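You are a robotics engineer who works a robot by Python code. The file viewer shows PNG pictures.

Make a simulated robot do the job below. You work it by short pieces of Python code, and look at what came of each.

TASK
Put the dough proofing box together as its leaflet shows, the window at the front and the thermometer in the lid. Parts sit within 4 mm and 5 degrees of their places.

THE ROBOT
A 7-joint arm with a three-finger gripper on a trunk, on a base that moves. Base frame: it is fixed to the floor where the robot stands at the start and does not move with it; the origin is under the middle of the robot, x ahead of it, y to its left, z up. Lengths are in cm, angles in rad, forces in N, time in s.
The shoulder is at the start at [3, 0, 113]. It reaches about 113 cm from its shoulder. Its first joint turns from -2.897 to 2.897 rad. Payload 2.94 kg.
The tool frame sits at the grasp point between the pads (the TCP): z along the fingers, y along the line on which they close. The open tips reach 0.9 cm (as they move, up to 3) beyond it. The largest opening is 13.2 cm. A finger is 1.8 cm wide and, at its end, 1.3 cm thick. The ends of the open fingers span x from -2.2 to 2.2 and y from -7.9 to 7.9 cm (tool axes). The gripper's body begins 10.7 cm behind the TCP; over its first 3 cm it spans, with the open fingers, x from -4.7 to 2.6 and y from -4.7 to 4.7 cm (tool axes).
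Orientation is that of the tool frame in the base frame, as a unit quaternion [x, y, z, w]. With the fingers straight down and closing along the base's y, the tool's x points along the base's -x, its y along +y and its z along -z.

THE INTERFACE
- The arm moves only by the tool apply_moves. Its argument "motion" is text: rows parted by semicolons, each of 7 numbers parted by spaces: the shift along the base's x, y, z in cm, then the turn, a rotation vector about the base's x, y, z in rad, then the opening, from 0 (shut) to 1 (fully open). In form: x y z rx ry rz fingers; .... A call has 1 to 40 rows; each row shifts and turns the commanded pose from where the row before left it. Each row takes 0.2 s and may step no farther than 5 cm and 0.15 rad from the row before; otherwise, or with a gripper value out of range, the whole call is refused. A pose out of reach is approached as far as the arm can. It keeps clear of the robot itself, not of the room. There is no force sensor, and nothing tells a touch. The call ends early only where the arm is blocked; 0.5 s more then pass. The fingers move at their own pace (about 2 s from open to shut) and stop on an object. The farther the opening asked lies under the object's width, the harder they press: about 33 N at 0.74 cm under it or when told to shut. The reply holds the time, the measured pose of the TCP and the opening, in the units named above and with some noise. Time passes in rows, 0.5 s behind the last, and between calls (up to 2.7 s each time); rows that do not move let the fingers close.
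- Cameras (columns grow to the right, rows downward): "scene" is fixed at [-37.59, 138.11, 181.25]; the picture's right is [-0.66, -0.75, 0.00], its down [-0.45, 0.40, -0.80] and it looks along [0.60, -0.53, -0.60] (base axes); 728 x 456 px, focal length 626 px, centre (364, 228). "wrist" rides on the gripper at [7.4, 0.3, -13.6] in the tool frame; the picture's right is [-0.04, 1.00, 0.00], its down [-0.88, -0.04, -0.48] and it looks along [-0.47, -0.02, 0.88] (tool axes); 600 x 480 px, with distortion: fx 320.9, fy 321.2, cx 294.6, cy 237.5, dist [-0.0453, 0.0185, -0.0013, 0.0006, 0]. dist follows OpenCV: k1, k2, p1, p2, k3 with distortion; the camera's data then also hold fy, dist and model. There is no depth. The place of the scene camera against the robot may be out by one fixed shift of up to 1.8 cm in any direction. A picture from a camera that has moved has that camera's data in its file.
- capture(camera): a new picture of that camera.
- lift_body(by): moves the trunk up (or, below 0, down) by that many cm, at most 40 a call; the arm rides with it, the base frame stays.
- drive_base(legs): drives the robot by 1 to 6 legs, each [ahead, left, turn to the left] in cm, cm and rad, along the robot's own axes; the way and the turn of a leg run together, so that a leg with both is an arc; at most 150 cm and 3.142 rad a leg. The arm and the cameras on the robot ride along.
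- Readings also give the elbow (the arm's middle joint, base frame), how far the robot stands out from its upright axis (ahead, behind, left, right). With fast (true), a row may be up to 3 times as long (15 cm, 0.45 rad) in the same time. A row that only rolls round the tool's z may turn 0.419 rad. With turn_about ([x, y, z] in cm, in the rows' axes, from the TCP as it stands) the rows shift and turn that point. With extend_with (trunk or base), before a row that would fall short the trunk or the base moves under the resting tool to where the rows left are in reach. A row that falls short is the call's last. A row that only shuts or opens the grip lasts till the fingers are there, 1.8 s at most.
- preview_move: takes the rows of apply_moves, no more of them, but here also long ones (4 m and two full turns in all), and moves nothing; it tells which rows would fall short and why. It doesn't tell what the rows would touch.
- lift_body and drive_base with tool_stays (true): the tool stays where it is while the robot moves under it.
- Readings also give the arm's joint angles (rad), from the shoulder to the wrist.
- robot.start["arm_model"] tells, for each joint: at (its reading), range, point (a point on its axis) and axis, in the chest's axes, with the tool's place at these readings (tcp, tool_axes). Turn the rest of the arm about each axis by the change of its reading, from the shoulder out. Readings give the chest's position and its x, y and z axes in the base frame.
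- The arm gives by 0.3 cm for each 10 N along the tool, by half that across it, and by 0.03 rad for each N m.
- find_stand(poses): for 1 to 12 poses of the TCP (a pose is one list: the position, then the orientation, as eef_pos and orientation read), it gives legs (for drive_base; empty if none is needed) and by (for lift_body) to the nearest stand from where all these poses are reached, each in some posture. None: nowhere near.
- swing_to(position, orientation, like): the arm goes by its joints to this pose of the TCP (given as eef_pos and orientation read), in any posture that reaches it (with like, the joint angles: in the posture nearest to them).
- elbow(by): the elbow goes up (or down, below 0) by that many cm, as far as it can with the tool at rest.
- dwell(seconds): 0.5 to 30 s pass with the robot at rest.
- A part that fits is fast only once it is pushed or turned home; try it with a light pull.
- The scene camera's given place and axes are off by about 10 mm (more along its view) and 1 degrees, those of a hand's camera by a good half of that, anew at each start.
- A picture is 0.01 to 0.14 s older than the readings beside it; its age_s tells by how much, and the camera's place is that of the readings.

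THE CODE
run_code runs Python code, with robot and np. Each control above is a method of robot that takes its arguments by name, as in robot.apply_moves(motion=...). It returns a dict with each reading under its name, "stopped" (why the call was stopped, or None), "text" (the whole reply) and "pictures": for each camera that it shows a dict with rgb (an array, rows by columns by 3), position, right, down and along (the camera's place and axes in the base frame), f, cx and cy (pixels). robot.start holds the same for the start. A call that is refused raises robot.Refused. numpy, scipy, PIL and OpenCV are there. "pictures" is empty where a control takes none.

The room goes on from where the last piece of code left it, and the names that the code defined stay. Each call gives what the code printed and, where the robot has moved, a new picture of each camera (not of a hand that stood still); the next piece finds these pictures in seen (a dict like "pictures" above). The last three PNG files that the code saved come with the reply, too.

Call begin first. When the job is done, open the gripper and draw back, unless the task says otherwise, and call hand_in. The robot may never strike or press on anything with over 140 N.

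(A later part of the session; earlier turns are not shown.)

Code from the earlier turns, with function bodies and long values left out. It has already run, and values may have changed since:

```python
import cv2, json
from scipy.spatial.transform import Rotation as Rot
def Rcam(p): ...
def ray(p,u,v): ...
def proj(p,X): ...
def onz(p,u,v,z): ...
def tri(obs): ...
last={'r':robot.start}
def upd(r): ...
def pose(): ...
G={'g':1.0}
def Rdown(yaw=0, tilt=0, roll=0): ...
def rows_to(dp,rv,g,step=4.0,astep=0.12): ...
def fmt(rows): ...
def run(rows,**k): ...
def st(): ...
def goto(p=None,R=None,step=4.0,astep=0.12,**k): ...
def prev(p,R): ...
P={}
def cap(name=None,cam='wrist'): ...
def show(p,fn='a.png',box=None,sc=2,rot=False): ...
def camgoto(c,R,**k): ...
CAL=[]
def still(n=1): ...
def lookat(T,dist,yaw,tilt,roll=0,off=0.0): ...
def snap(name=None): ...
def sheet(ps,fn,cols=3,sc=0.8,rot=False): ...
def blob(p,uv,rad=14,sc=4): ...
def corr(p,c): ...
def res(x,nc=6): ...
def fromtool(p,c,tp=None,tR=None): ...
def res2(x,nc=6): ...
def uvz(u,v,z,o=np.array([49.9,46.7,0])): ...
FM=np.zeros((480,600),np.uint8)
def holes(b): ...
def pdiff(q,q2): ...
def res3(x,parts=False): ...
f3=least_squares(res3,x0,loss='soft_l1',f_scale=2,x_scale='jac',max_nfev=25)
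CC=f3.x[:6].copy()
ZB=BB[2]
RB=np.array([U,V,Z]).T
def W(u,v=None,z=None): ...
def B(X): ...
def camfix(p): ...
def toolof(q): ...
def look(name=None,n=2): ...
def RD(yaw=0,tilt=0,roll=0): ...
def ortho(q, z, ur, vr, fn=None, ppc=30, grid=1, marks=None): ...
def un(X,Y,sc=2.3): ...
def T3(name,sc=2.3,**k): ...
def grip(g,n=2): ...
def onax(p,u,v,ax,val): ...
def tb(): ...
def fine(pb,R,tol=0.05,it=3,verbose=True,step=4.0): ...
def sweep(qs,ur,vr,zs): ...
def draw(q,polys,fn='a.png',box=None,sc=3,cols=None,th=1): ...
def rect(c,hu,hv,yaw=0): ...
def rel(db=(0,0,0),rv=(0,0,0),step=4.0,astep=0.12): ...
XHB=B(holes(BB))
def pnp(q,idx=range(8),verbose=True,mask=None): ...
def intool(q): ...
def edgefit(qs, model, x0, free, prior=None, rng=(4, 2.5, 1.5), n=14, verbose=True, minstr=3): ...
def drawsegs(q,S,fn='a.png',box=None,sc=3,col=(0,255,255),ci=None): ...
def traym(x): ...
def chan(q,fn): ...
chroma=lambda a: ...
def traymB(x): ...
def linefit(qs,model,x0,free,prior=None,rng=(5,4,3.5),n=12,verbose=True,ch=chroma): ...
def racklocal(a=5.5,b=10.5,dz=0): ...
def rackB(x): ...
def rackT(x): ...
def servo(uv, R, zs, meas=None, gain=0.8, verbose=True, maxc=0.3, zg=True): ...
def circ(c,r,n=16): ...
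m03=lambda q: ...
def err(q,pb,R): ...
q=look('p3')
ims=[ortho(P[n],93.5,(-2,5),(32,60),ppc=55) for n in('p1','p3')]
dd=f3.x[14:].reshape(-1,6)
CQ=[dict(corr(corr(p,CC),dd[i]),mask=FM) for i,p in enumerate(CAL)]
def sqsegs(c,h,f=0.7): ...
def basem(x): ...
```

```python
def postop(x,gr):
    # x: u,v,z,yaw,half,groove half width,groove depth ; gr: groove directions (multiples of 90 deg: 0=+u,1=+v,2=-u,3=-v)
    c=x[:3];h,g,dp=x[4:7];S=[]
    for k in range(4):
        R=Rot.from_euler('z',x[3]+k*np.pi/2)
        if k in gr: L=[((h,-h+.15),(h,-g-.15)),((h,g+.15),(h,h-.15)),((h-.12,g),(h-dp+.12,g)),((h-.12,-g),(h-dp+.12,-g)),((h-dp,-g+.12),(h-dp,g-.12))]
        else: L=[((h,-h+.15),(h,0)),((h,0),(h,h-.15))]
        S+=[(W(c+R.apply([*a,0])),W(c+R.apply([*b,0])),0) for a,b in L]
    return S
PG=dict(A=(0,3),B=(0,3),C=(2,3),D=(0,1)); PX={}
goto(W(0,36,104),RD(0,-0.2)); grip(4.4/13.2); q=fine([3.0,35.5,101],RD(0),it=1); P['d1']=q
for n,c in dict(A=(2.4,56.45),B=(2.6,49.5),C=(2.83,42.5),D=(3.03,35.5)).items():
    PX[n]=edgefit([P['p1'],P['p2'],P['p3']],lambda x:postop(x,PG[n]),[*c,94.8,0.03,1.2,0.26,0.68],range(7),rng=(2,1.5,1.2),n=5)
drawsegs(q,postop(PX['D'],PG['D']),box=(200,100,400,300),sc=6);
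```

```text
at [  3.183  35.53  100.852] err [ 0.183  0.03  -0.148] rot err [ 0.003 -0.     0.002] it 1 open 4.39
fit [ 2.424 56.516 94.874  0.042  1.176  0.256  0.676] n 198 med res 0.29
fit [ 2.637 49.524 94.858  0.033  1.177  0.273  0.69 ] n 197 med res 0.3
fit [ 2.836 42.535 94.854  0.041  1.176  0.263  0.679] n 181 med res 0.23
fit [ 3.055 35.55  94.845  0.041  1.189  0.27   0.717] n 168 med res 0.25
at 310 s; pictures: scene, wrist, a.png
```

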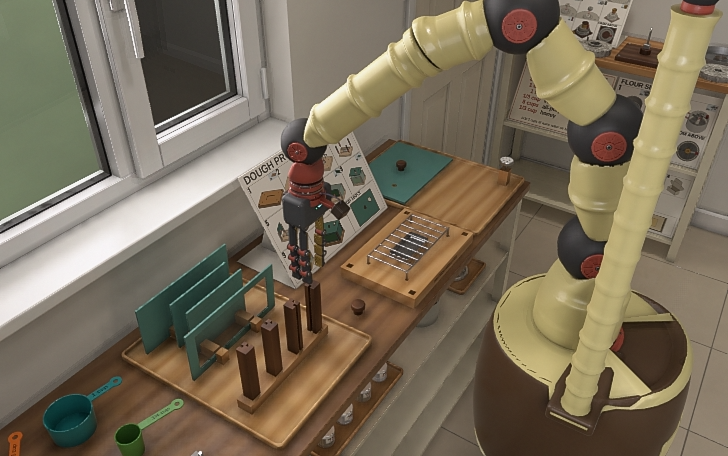

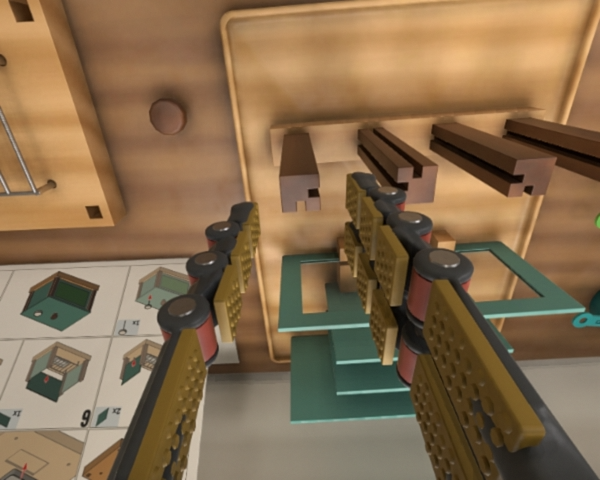

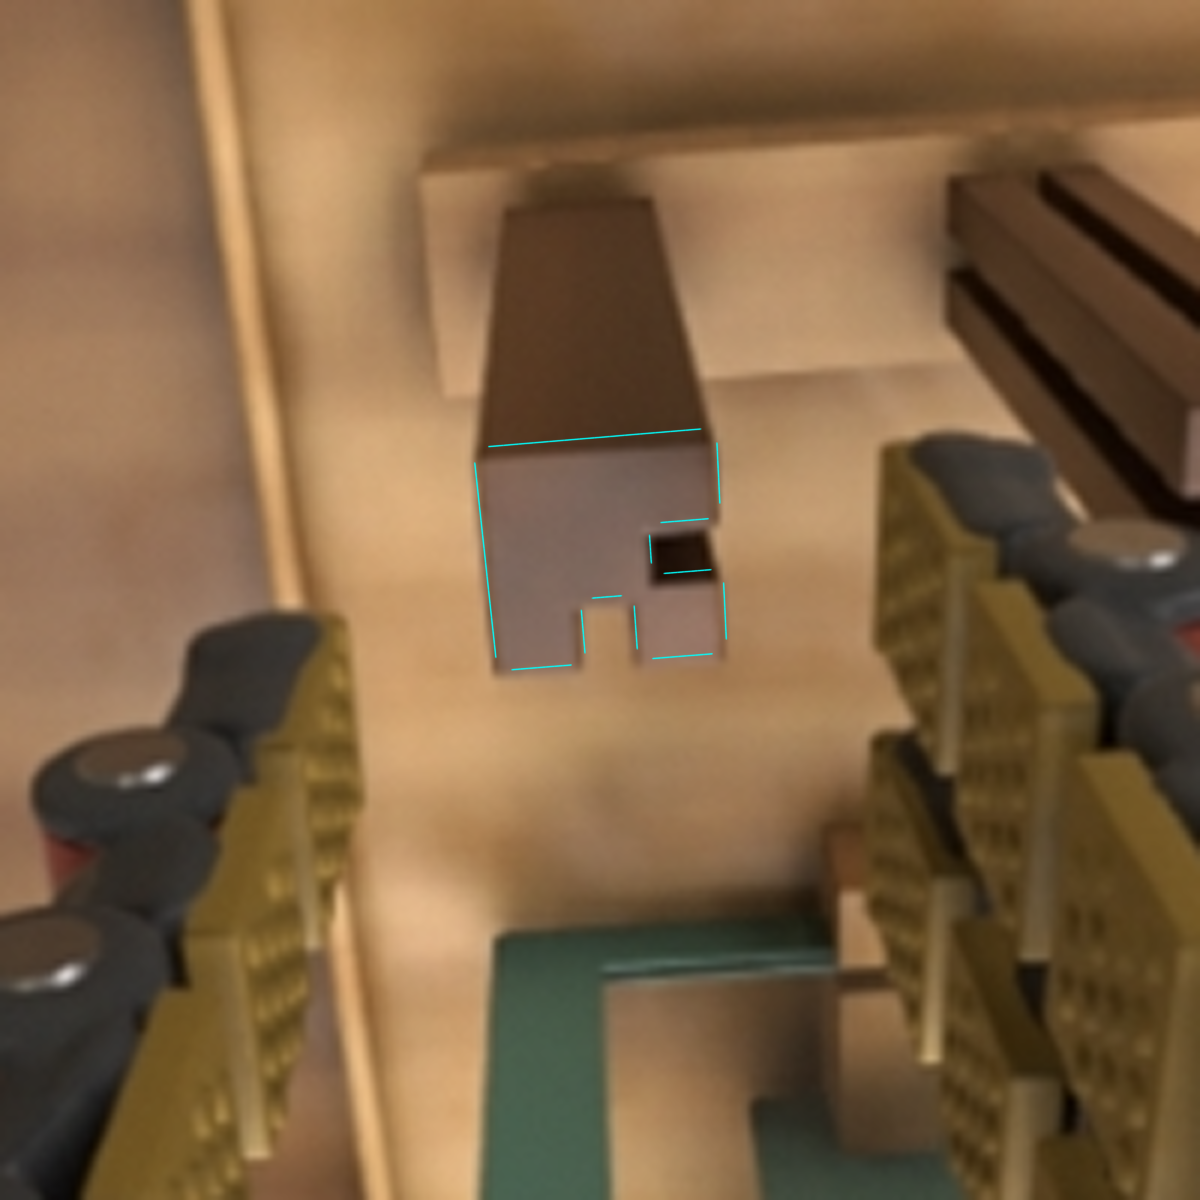

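```python
HP=1.18
def postT(x,gr,parts=False):
    # in the tool frame: x[:3] top centre, x[3:6] rotation, x[6] length, x[7] half ; gr grooves: 0=+x,1=+y,2=-x,3=-y
    c=x[:3];R0=Rot.from_rotvec(x[3:6]);L=x[6];h=x[7];g=0.26;dp=0.68;S=[]
    for k in range(4):
        R=R0*Rot.from_euler('z',k*np.pi/2)
        if k in gr: Ls=[((h,-h+.12),(h,-g-.12)),((h,g+.12),(h,h-.12)),((h-.12,g),(h-dp+.12,g)),((h-.12,-g),(h-dp+.12,-g)),((h-dp,-g+.12),(h-dp,g-.12))]
        else: Ls=[((h,-h+.15),(h,0)),((h,0),(h,h-.15))]
        S+=[(c+R.apply([*a,0]),c+R.apply([*b,0]),0) for a,b in Ls]
    for sy in(-1,1):
        for z0,z1 in((0.3,2),(2,4),(4,6),(7.5,9),(9,11),(11,L-0.6)): S.append((c+R0.apply([h,sy*h,z0]),c+R0.apply([h,sy*h,z1]),0))
        S.append((c+R0.apply([h,sy*0.45,L]),c+R0.apply([h,sy*(h-0.2),L]),0))
    return S
RG=RD(0.03)
q=servo((3.05,35.54),RG,[99,96,93,91.5,90.5],verbose=True); P['d2']=q
tp,tR=toolof(q); c0=tR.inv().apply(W(3.055,35.55,94.85)-tp); print(c0)
xp=edgefit([intool(q)],lambda x:postT(x,(2,1)),[*c0,0,0,0,13.0,HP],[0,1,2,3,5,6],rng=(4,2.5,1.5),n=5)
drawsegs(intool(q),postT(xp,(2,1)),box=(190,110,410,380),sc=5);
```

```text
z 99 err [0.044 0.02  0.11 ] rot [-0.003  0.002 -0.017]
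z 96 err [ 0.172  0.058 -0.014] rot [-0.005  0.002 -0.008]
z 93 err [ 0.086 -0.001 -0.077] rot [-0.002 -0.003  0.001]
z 91.5 err [-0.031 -0.009  0.096] rot [-0.001 -0.003  0.001]
z 90.5 err [-0.195 -0.112 -0.14 ] rot [0.006 0.004 0.   ]
[-0.186  0.143 -4.49 ]
fit [-0.229  0.112 -4.445  0.005  0.     0.014 12.955  1.18 ] n 130 med res 0.18
at 319 s; pictures: scene, wrist, a.png
```

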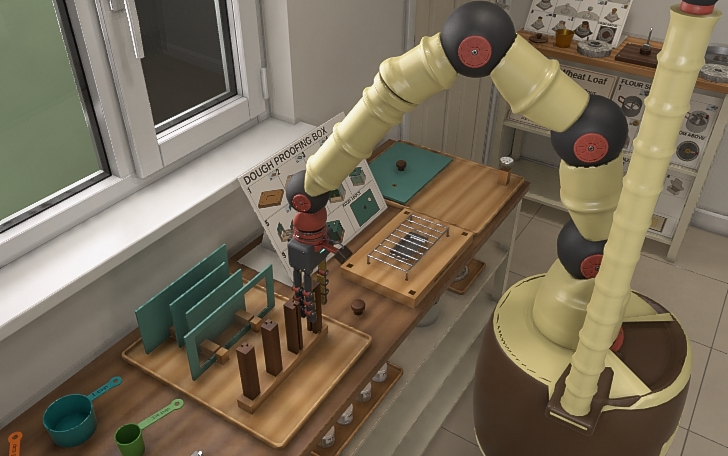

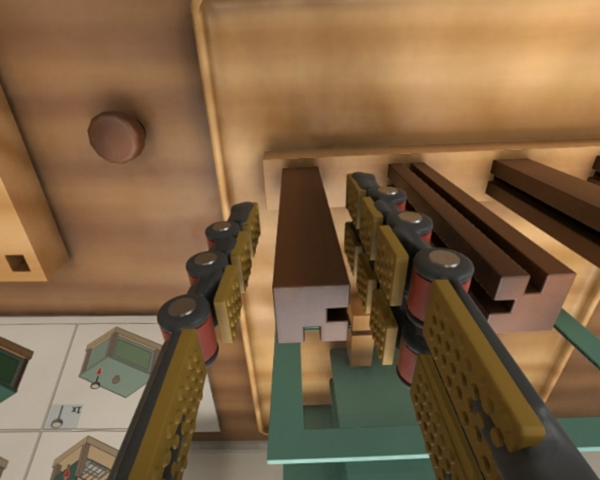

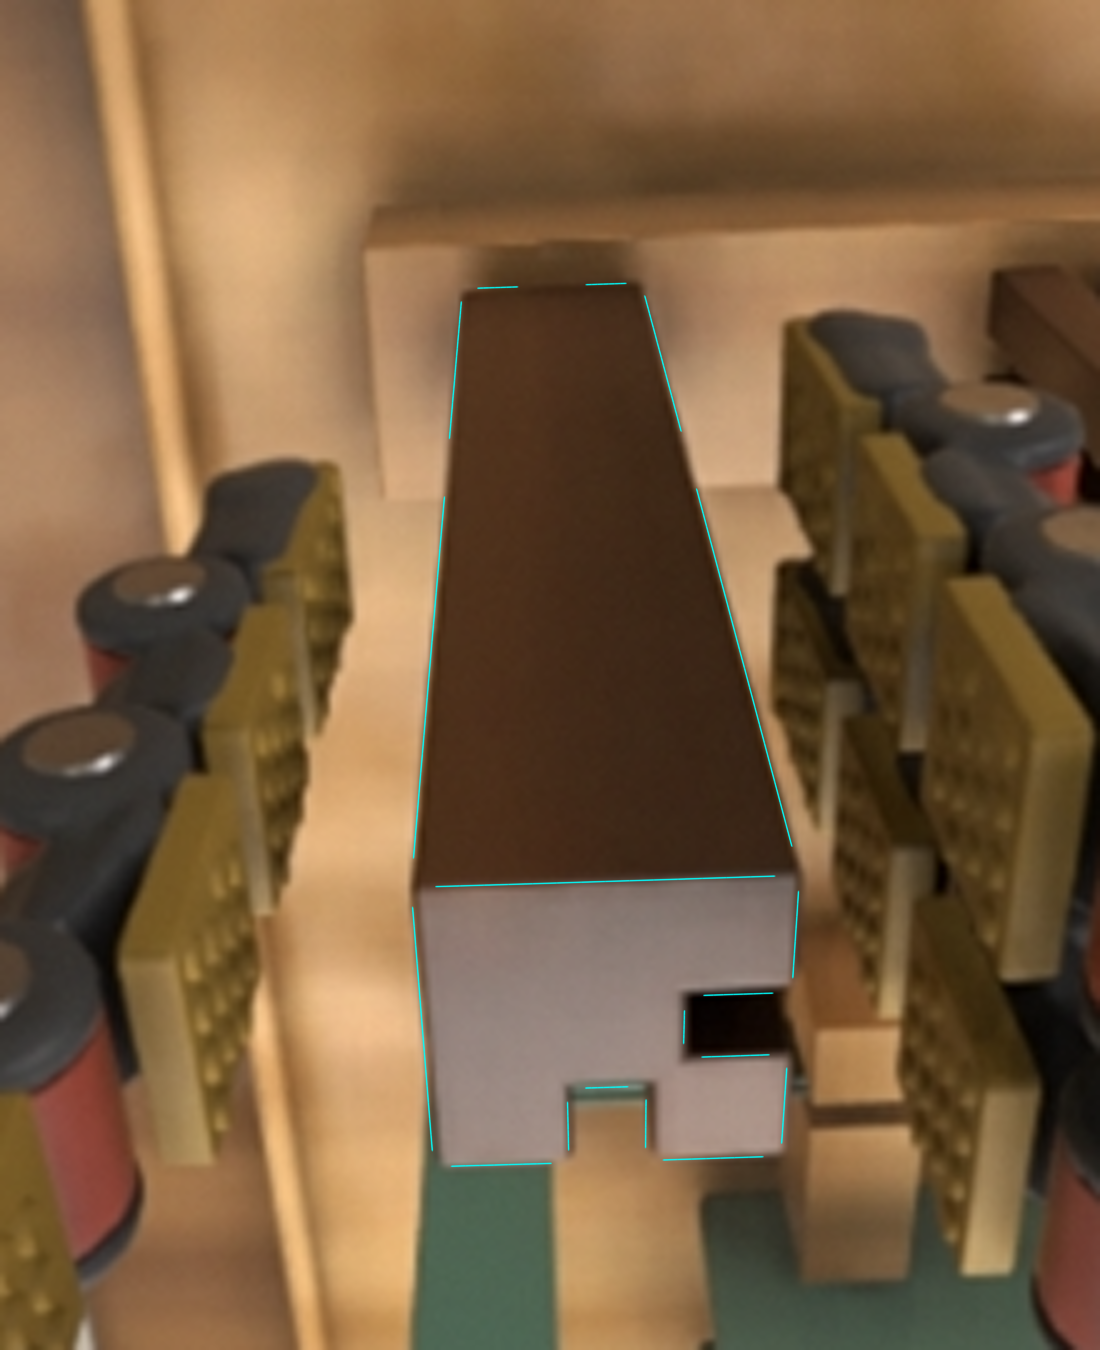

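```python
def settle(pb,R,tol=(0.05,0.05,0.12),rtol=0.005,n=8,meas=None,gain=0.5,pt=None,verbose=True):
    # nudge until the TCP (or tool point pt) is within tol of pb
    for i in range(n+1):
        q=look()
        if meas: q=meas(q)
        p,Rm=toolof(q); X=p if pt is None else p+Rm.apply(pt)
        e=np.array(pb)-B(X); er=(R*Rm.inv()).as_rotvec()
        if (np.abs(e)<tol).all() and np.abs(er@RB).max()<rtol: break
        if i==n: break
        erb=er@RB; erb=np.where(np.abs(erb)<rtol*0.6,0,erb); dr=RB@erb*gain
        dp=RB@e*gain
        if pt is not None: dp=dp-np.cross(dr,Rm.apply(pt))
        run([list(dp)+list(dr)+[G['g']]])
    if verbose: print('settle it',i,'err',-e,'rot',-er@RB)
    return q
q=settle((3.08,35.53,90.45),RG,tol=(0.08,0.06,0.15))
print(grip(2.6/13.2,2),grip(1.6/13.2,3)); q=look('d3'); print(B(toolof(q)[0]))
xp=edgefit([intool(q)],lambda x:postT(x,(2,1)),[0,0,-4.4,0,0,0,13.0,HP],[0,1,2,3,4,5],rng=(4,2.5,1.5),n=5)
for i in range(3):
    rel((0,0,1.0),step=0.4); q=look(); print(B(toolof(q)[0]),last['r']['opening'])
    xp=edgefit([intool(q)],lambda x:postT(x,(2,1)),xp,[0,1,2,3,4,5],rng=(2.5,1.5),n=5)
rel((0,0,3),step=1); q=look('d4'); xp=edgefit([intool(q)],lambda x:postT(x,(2,1)),xp,[0,1,2,3,4,5],rng=(2.5,1.5),n=5)
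drawsegs(intool(q),postT(xp,(2,1)),box=(190,110,410,380),sc=5);
sc_=cap('sc1','scene'); show(sc_,'b.png',box=(270,240,370,350),sc=9)
```

```text
settle it 5 err [ 0.042 -0.05   0.043] rot [-0.002 -0.005  0.002]
2.61 2.4
[ 3.014 35.585 90.43 ]
fit [-0.023  0.062 -4.506  0.01  -0.     0.011 13.     1.18 ] n 116 med res 0.19
[ 2.995 35.495 91.46 ] 2.4
fit [-0.111  0.071 -4.434  0.009  0.005  0.    13.     1.18 ] n 119 med res 0.14
[ 3.062 35.498 92.383] 2.4
fit [-0.107  0.073 -4.438  0.009  0.004 -0.002 13.     1.18 ] n 115 med res 0.19
[ 2.983 35.454 93.353] 2.4
fit [-0.113  0.071 -4.431  0.009  0.004 -0.003 13.     1.18 ] n 118 med res 0.16
fit [-0.112  0.069 -4.433  0.009  0.004 -0.    13.     1.18 ] n 109 med res 0.15
at 335 s; pictures: scene, wrist, a.png, b.png
```

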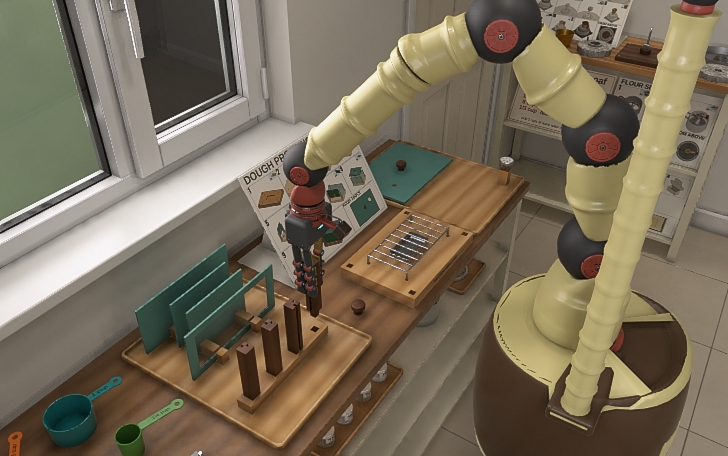

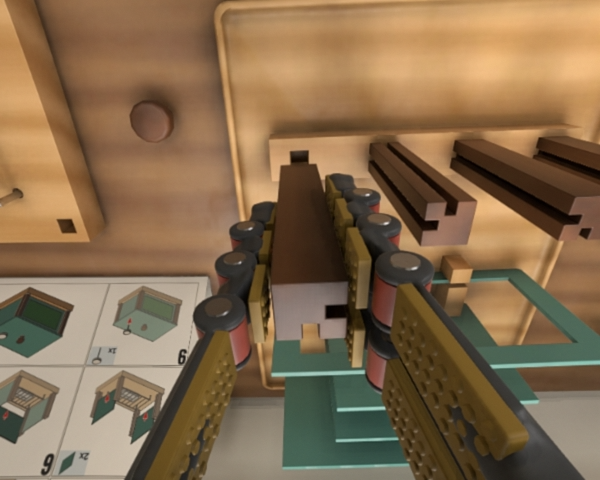

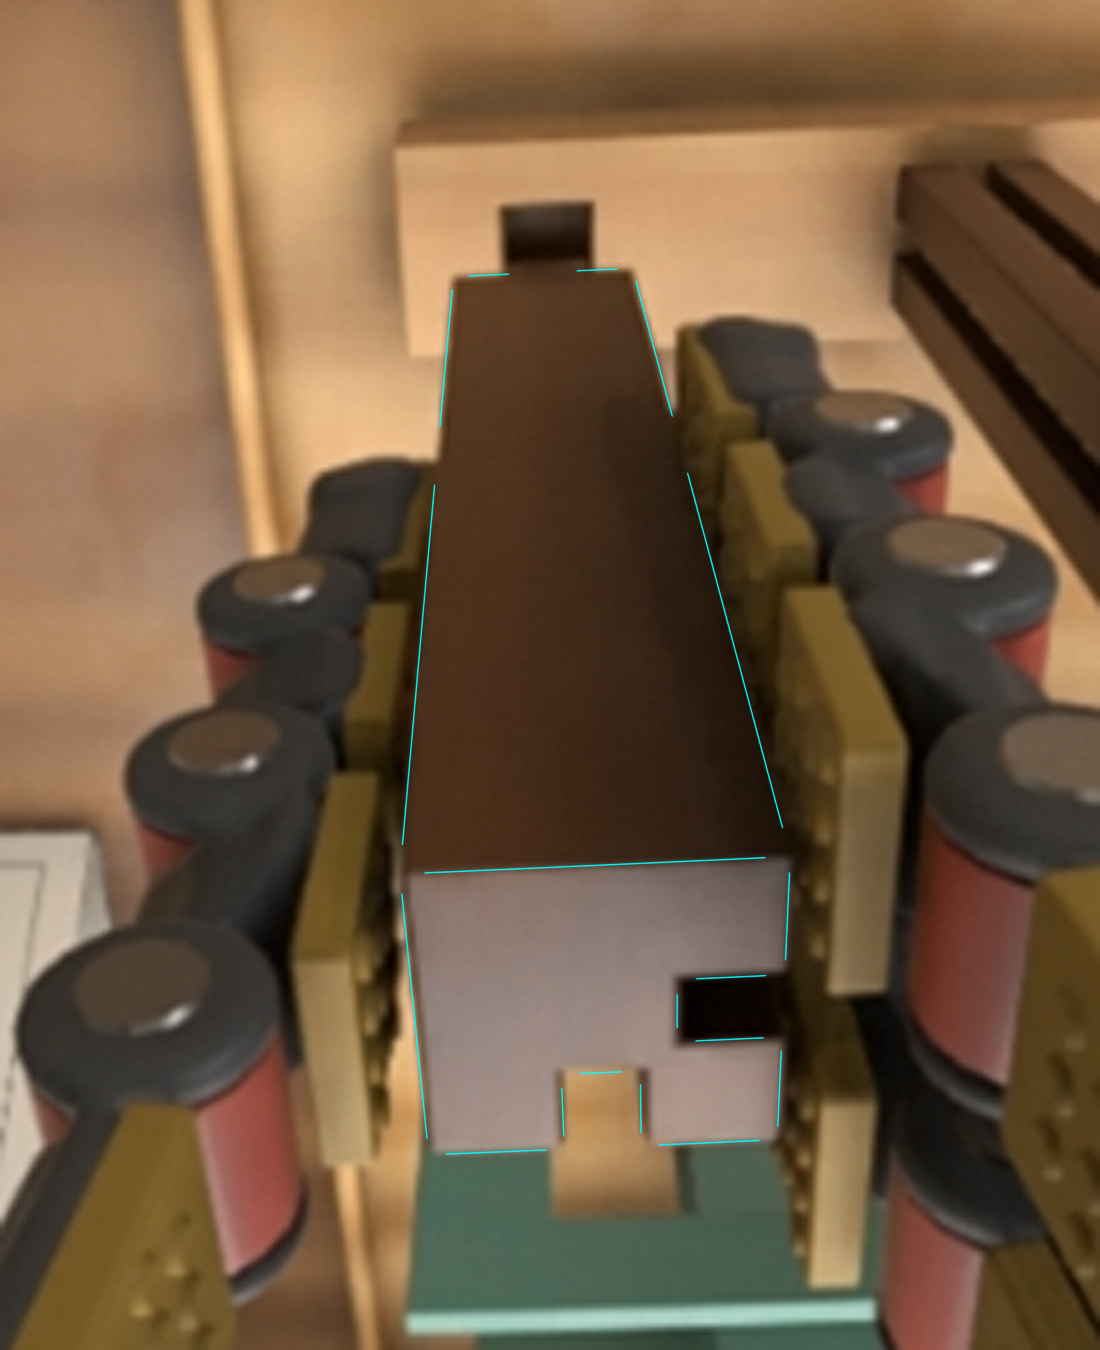

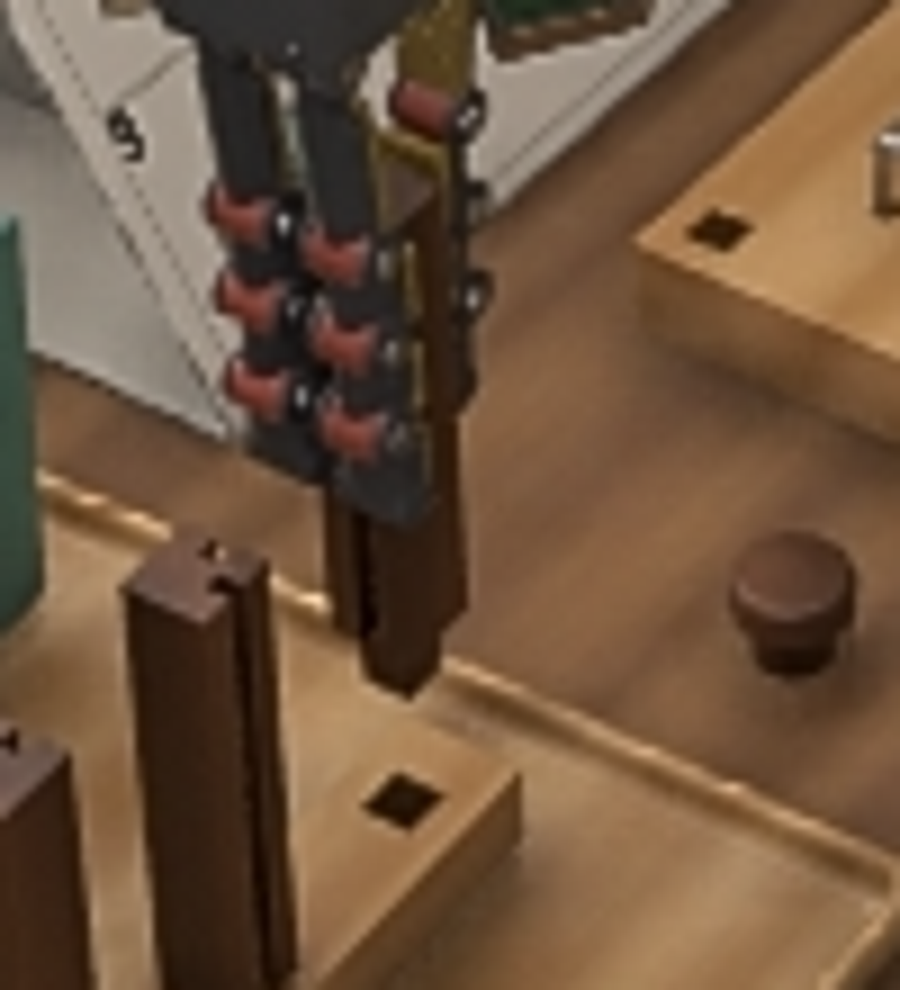

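```python
MP=np.zeros((480,600),np.uint8)
cv2.fillPoly(MP,[np.array([(130,480),(200,338),(191,305),(212,285),(213,255),(229,222),(250,201),(274,198),(277,159),(321,159),(326,170),(356,171),(382,186),(404,213),(436,253),(442,290),(562,480)])],1)
MP=cv2.dilate(MP,np.ones((7,7),np.uint8))
OPEN={0,1,2,3}
def basesegs():
    a,b=10.487,15.487;S=[]
    for s_ in(-1,1):
        for v0 in np.linspace(-15,15,7)[:-1]: S.append((W(s_*a,v0,ZB),W(s_*a,v0+4.8,ZB),0))
        for u0 in np.linspace(-10,10,5)[:-1]: S.append((W(u0,s_*b,ZB),W(u0+4.8,s_*b,ZB),0))
    for j in OPEN: S+=sqsegs(XHB[j],0.73)
    return S
def locate(q,mask=MP,segs=None,verbose=False,prior=(0.12,0.12,0.05,0.001,0.001,0.0012),rng=(3.5,1.5)):
    S=segs or basesegs(); c=q['position']; A=np.array([s_[0] for s_ in S])-c;Bq=np.array([s_[1] for s_ in S])-c
    def m(x):
        R=Rot.from_rotvec(x[3:6]); return list(zip(R.apply(A)+c+x[:3],R.apply(Bq)+c+x[:3],[0]*len(A)))
    x=edgefit([dict(q,mask=mask)],m,np.zeros(6),range(6),prior=np.array(prior)/1.5,rng=rng,n=6,verbose=verbose,minstr=6)
    R=Rot.from_rotvec(x[3:6]).inv(); t=dict(q); t['position']=c-R.apply(x[:3]); t['right'],t['down'],t['along']=(R.as_matrix()@Rcam(q)).T
    t['dx']=x; return t
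def heldpost(q,gr,x0):
    x=edgefit([intool(q)],lambda x:postT(x,gr),x0,[0,1,2,3,4,5],rng=(2.5,1.5),n=6,verbose=False); return x
def postframe(x): 
    R=Rot.from_rotvec(x[3:6]); return x[:3]+R.apply([0,0,15.2]),R
rel((0,0,4)); goto(W(-6,15,101),RD(0)); goto(W(-8.8,-13.8,101),RD(0))
q=locate(look('d5'),verbose=True); xp=heldpost(q,(2,1),xp); print(xp)
drawsegs(q,basesegs(),sc=2.4);
```

```text
fit [ 0.046  0.043  0.051  0.    -0.     0.001] n 141 med res 0.1
[-0.089  0.072 -4.467  0.01   0.003 -0.001 13.     1.18 ]
at 341 s; pictures: scene, wrist, a.png
```

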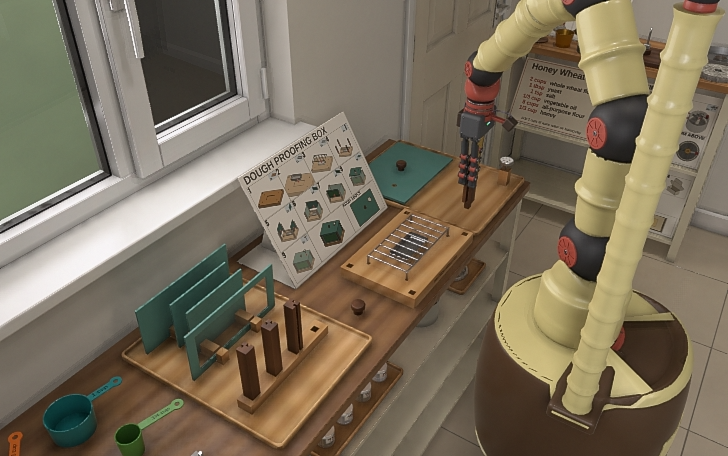

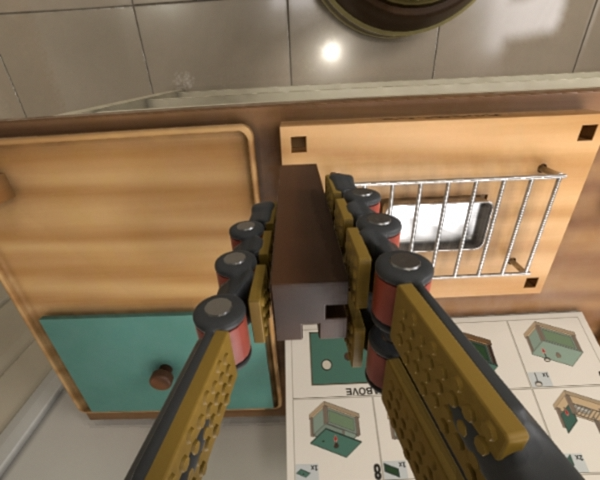

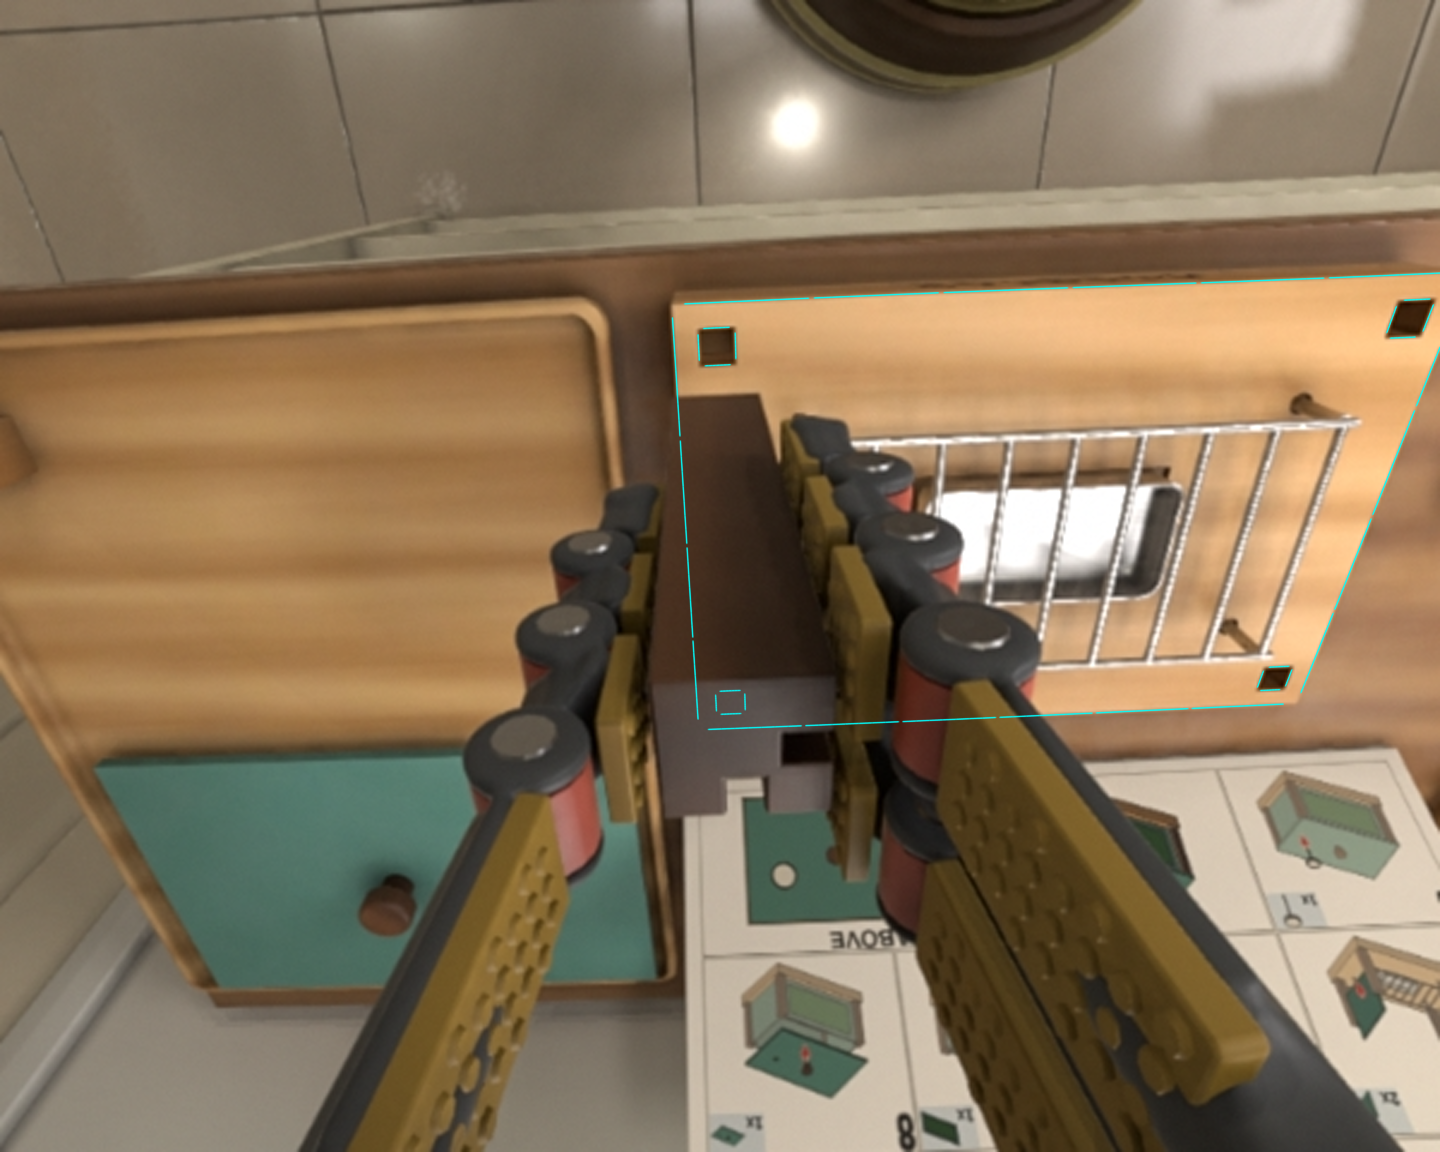

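```python
def postframe(x): 
    R=Rot.from_rotvec(x[3:6]); return x[:3]+R.apply([0,0,15.0]),R
def tipB(q,pt):
    p,Rm=toolof(q); return B(p+Rm.apply(pt))
pt,Rp=postframe(xp); Rtgt=RD(0)*Rp.inv(); print(pt)
hole=XHB[0]
goto(W(hole[0],hole[1],ZB+2.0)-Rtgt.apply(pt),Rtgt,step=2)
q=settle((hole[0],hole[1],ZB+1.6),Rtgt,tol=(0.1,0.1,0.4),meas=locate,pt=pt,n=3)
rel((0,0,ZB+0.5-tipB(q,pt)[2]),step=0.4)
q=settle((hole[0],hole[1],ZB+0.45),Rtgt,tol=(0.04,0.04,0.2),rtol=0.007,meas=locate,pt=pt); print(q['dx'])
xp=heldpost(q,(2,1),xp); print(xp,postframe(xp)[0])
tp,tR=toolof(q)
draw(q,[B(np.array(s_[:2])) for s_ in basesegs()]+[B(tp+tR.apply(np.array(s_[:2]))) for s_ in postT(xp,(2,1))],box=(250,120,350,200),sc=14);
```

```text
[-0.044 -0.079 10.532]
settle it 1 err [-0.088  0.093  0.206] rot [0.005 0.001 0.001]
settle it 0 err [-0.028  0.01  -0.058] rot [0.004 0.001 0.001]
[ 0.079  0.033 -0.002 -0.    -0.     0.   ]
[-0.11   0.072 -4.433  0.009  0.004 -0.003 13.     1.18 ] [-0.044 -0.061 10.567]
at 345 s; pictures: scene, wrist, a.png
```

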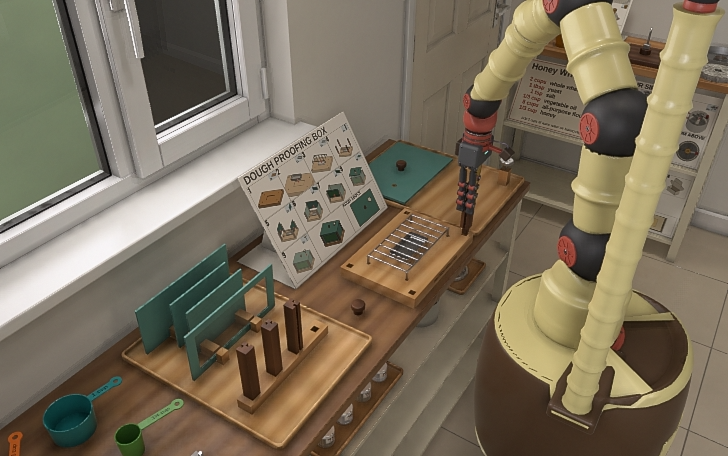

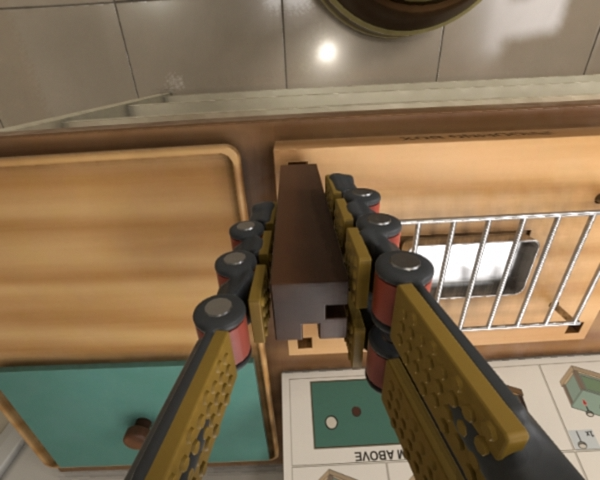

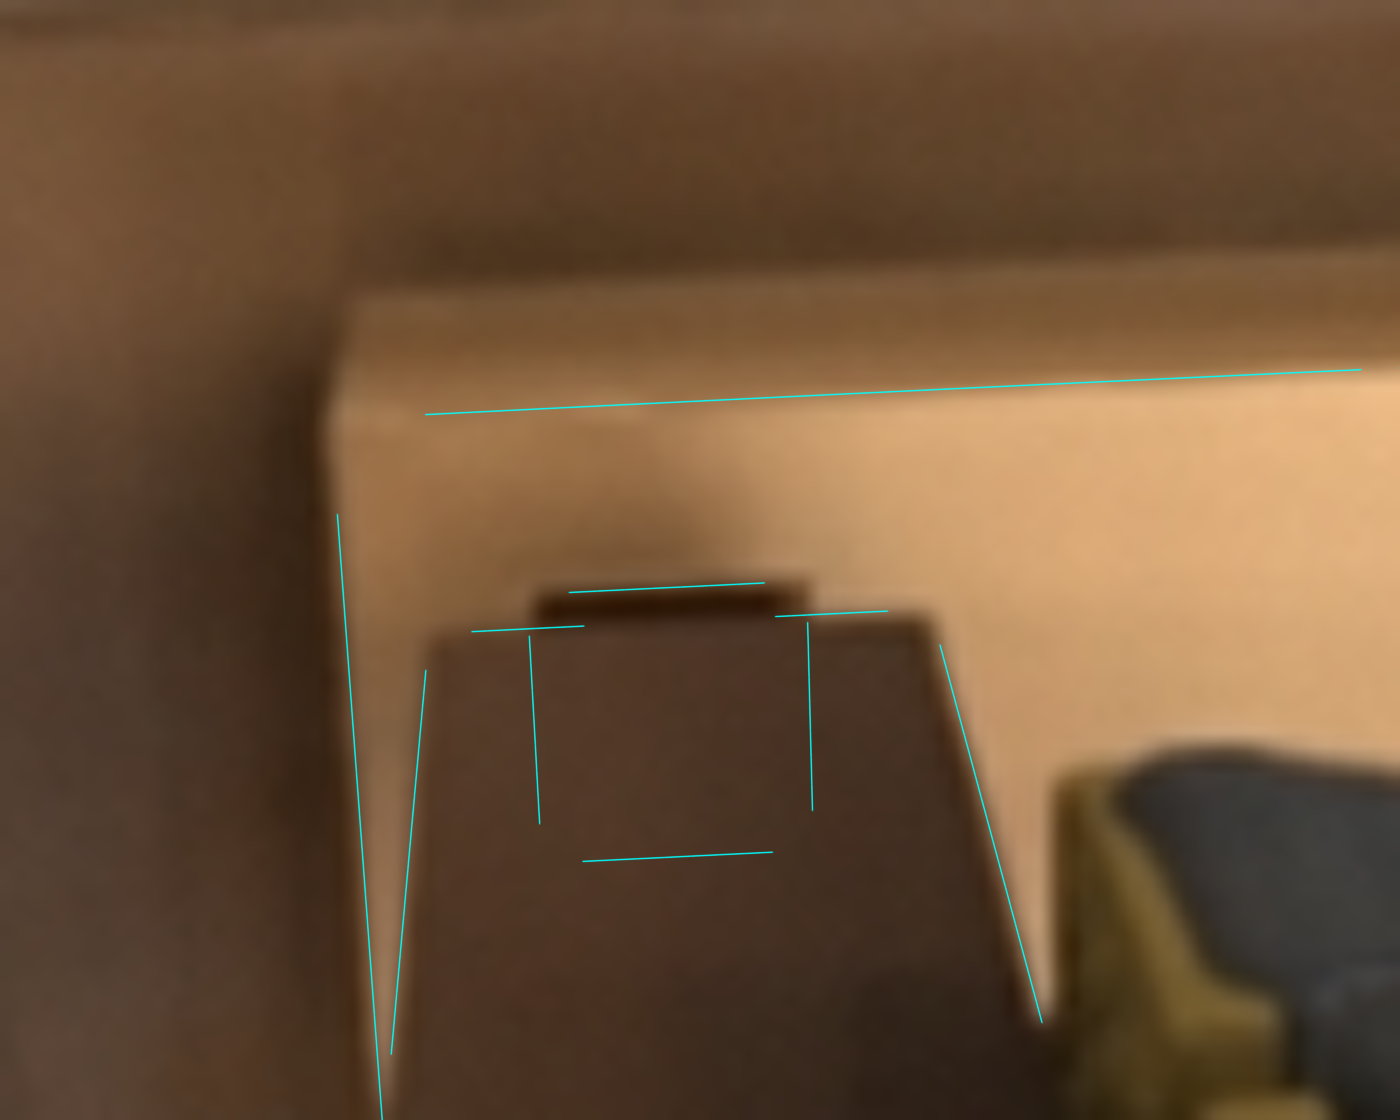

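```python
def descend(pt,uv,zend,R,meas,dz=0.2,lag=0.35,fit=None,corr_gain=0.0,verbose=True):
    q=meas(look()); X=tipB(q,pt); zc=X[2]
    while zc>zend+1e-3:
        d=min(dz,zc-zend); lat=np.clip((np.array(uv)-X[:2])*corr_gain,-0.06,0.06)
        r=rel((lat[0],lat[1],-d)); zc-=d; q=meas(look(n=1)); X=tipB(q,pt)
        if verbose: print('cmd %.2f'%(zc-ZB),'tip',X-[uv[0],uv[1],ZB],'rot',(toolof(q)[1]*R.inv()).as_rotvec()@RB, '' if fit is None else fit(q))
        if X[2]-zc>lag or r.get('stopped'): print('lagging'); return q,X[2]-zc
    return q,X[2]-zc
q,lg=descend(pt,hole[:2],ZB-2.4,Rtgt,locate,fit=lambda q:postframe(heldpost(q,(2,1),xp))[0],corr_gain=0.3)
```

```text
cmd 0.19 tip [-0.006  0.018  0.205] rot [ 0.005  0.002 -0.   ] [-0.046 -0.06  10.565]
cmd -0.01 tip [0.03  0.084 0.031] rot [ 0.004  0.001 -0.   ] [-0.044 -0.062 10.559]
cmd -0.21 tip [-0.001  0.053 -0.201] rot [ 0.005  0.001 -0.001] [-0.022 -0.066 10.562]
cmd -0.41 tip [-0.027 -0.012 -0.381] rot [ 0.004 -0.001 -0.001] [-0.044 -0.061 10.563]
cmd -0.61 tip [-0.016 -0.011 -0.678] rot [ 0.002 -0.001  0.001] [-0.045 -0.06  10.567]
cmd -0.81 tip [ 0.012  0.006 -0.767] rot [0.004 0.002 0.001] [-0.046 -0.061 10.569]
cmd -1.01 tip [ 0.02   0.027 -0.996] rot [-0.     0.001  0.   ] [-0.046 -0.064 10.565]
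cmd -1.21 tip [ 0.036  0.005 -1.177] rot [0.005 0.001 0.   ] [-0.049 -0.059 10.575]
cmd -1.41 tip [ 0.039  0.01  -1.367] rot [0.003 0.003 0.   ] [-0.045 -0.06  10.565]
cmd -1.61 tip [ 0.023  0.012 -1.607] rot [ 0.006  0.006 -0.   ] [-0.042 -0.057 10.565]
cmd -1.81 tip [ 0.036 -0.031 -1.777] rot [ 0.001  0.    -0.   ] [-0.04  -0.058 10.56 ]
cmd -2.01 tip [ 0.055 -0.068 -2.028] rot [ 0.005 -0.002  0.001] [-0.037 -0.062 10.562]
cmd -2.21 tip [ 0.047 -0.115 -1.996] rot [ 0.002 -0.003  0.001] [-0.041 -0.051 10.566]
cmd -2.40 tip [ 0.029 -0.109 -1.955] rot [-0.002 -0.     0.001] [-0.041 -0.06  10.567]
lagging
at 357 s; pictures: scene, wrist
```

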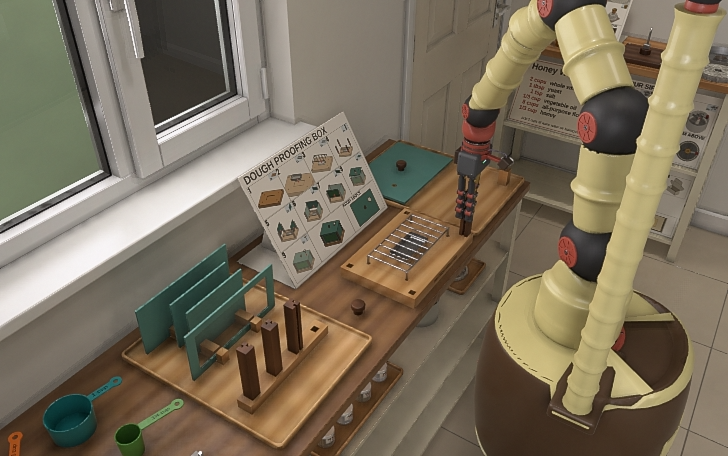

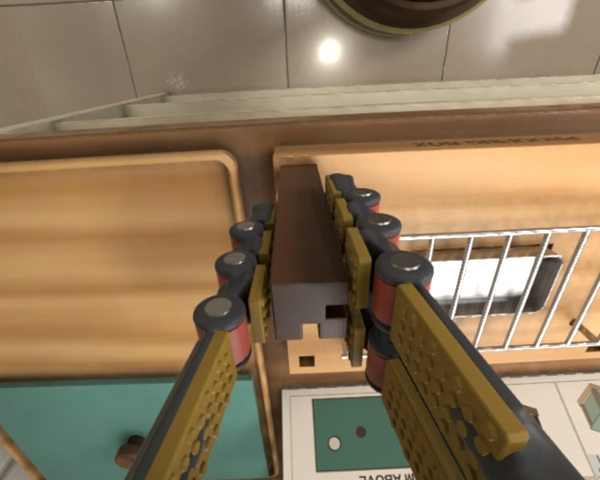

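```python
for i in range(2):
    rel((0,0,-0.2)); q=locate(look(n=1)); print(tipB(q,pt)-hole,q['dx'],postframe(heldpost(q,(2,1),xp))[0])
rel((0,0,0.8),step=0.3); q=locate(look()); print(tipB(q,pt)-hole,postframe(heldpost(q,(2,1),xp))[0])
grip(4.4/13.2,3); q=look('d6'); rel((0,0,9),step=1.5)
MO=cv2.dilate(MP,np.ones((9,45),np.uint8))
q=look(); x=edgefit([q],lambda x:postop(x,(0,1)),[-8.8,-13.8,95.37,0,1.18,0.26,0.68],[0,1,3],rng=(3,1.5),n=5)
q2=pnp(q,[1,2]); drawsegs(q,postop(x,(0,1))+basesegs(),box=(200,100,400,300),sc=6);
```

```text
[ 0.042 -0.054 -1.985] [ 0.053  0.006  0.04   0.    -0.     0.   ] [-0.035 -0.055 10.568]
[ 0.057 -0.117 -1.97 ] [ 0.043  0.058  0.025  0.    -0.     0.   ] [-0.02  -0.054 10.565]
[ 0.08  -0.074 -2.04 ] [-0.014 -0.057 10.563]
fit [ -8.781 -13.76   95.37   -0.007   1.18    0.26    0.68 ] n 69 med res 0.31
pnp [2] [ 0.006 -0.024 -0.001] res 0.03
at 364 s; pictures: scene, wrist, a.png
```

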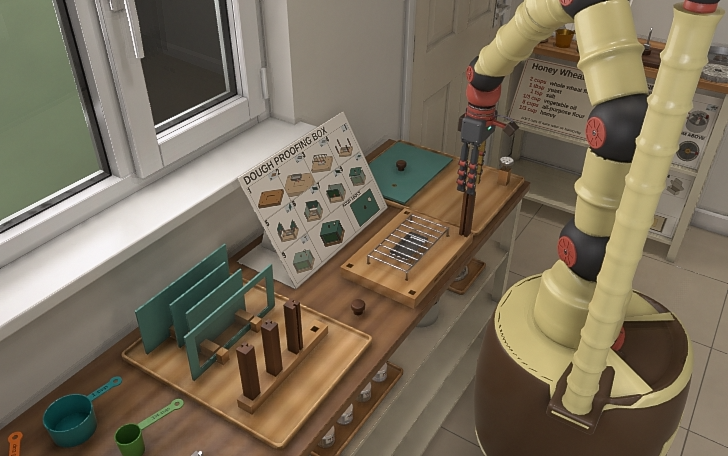

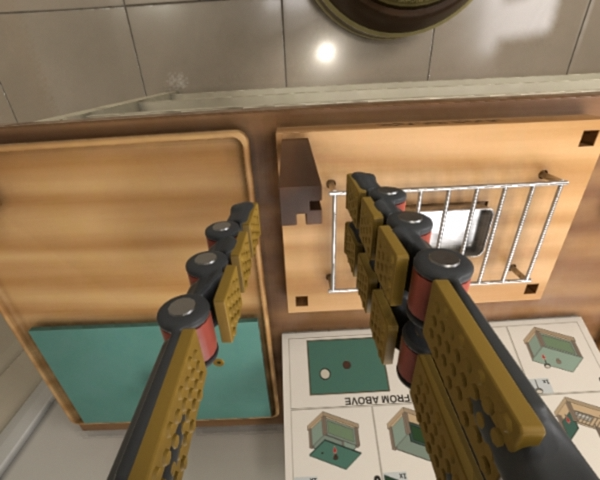

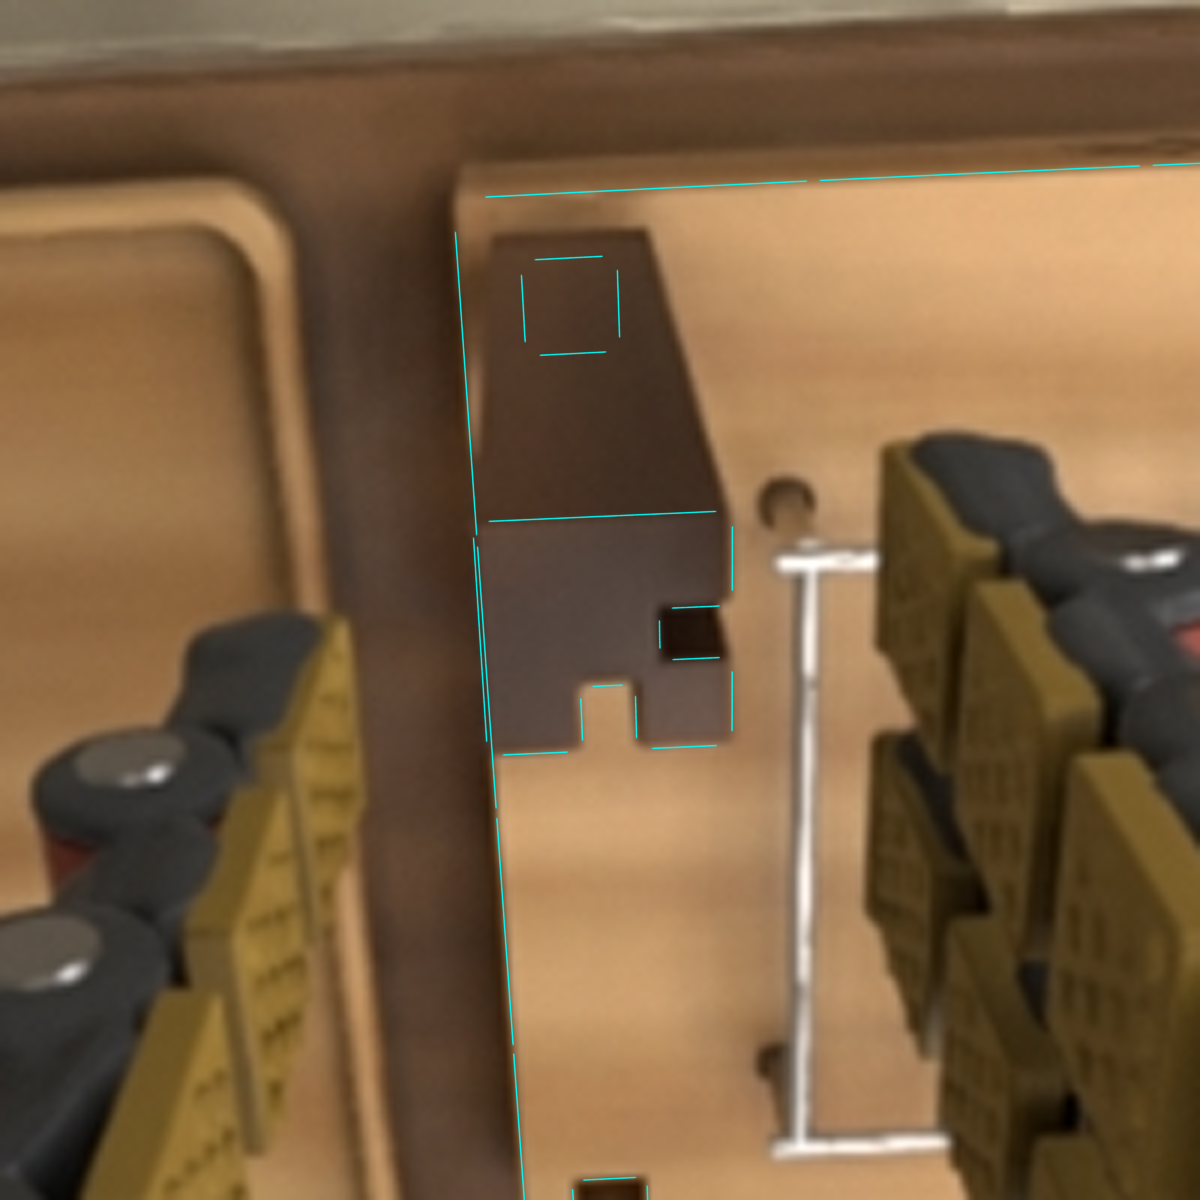

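```python
OPEN.discard(0)
def grtool(gr,R):
    out=[]
    for k in gr:
        d=R.inv().apply(RB@[np.cos(k*np.pi/2),np.sin(k*np.pi/2),0]); out.append(int(round(np.arctan2(d[1],d[0])/(np.pi/2)))%4)
    return tuple(out)
def pick_post(n,yaw):
    c=PX[n][:2]; R=RD(0.03+yaw); gr=grtool(PG[n],R)
    goto(W(c[0],c[1],104),R); goto(W(c[0],c[1],99.5),R,step=2)
    q=look(); x=edgefit([q],lambda x:postop(x,PG[n]),[*c,94.85,0.03,1.18,0.26,0.68],[0,1,3],rng=(3,1.5),n=5)
    assert np.abs(x[:2]-c).max()<0.3
    c=(c+x[:2])/2
    q=settle((c[0],c[1],99.5),R,tol=(0.15,0.15,0.3),rtol=0.008,n=3)
    rel((0,0,90.45-B(toolof(q)[0])[2]),step=1.2)
    q=settle((c[0],c[1],90.45),R,tol=(0.08,0.08,0.15),rtol=0.006)
    tp,tR=toolof(q); c0=tR.inv().apply(W(c[0],c[1],94.85)-tp)
    x=edgefit([intool(q)],lambda x:postT(x,gr),[*c0,0,0,0,13.0,HP],range(6),rng=(3,2,1.5),n=5)
    assert np.abs(x[:2]).max()<0.3
    grip(2.7/13.2,2); print('open',grip(1.6/13.2,3))
    rel((0,0,3),step=0.4); rel((0,0,2),step=1); q=look()
    x=edgefit([intool(q)],lambda x:postT(x,gr),[x[0],0.05,x[2],0.005,0,0,13.0,HP],range(6),rng=(3,2,1.5),n=6)
    print('opening',last['r']['opening']); drawsegs(intool(q),postT(x,gr),box=(190,110,410,380),sc=4)
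    return x,gr
rel((0,0,5)); xp,gr=pick_post('C',0)
```

```text
fit [ 2.924 42.502 94.85   0.026  1.18   0.26   0.68 ] n 70 med res 0.29
settle it 1 err [-0.121 -0.141  0.239] rot [0.002 0.003 0.002]
settle it 2 err [-0.06   0.063  0.022] rot [0.002 0.004 0.002]
fit [-0.145 -0.038 -4.367  0.002  0.001  0.004 13.     1.18 ] n 137 med res 0.2
open 2.41
fit [ 0.08   0.095 -4.339  0.012 -0.025  0.001 13.     1.18 ] n 106 med res 0.14
opening 2.41
at 384 s; pictures: scene, wrist, a.png
```

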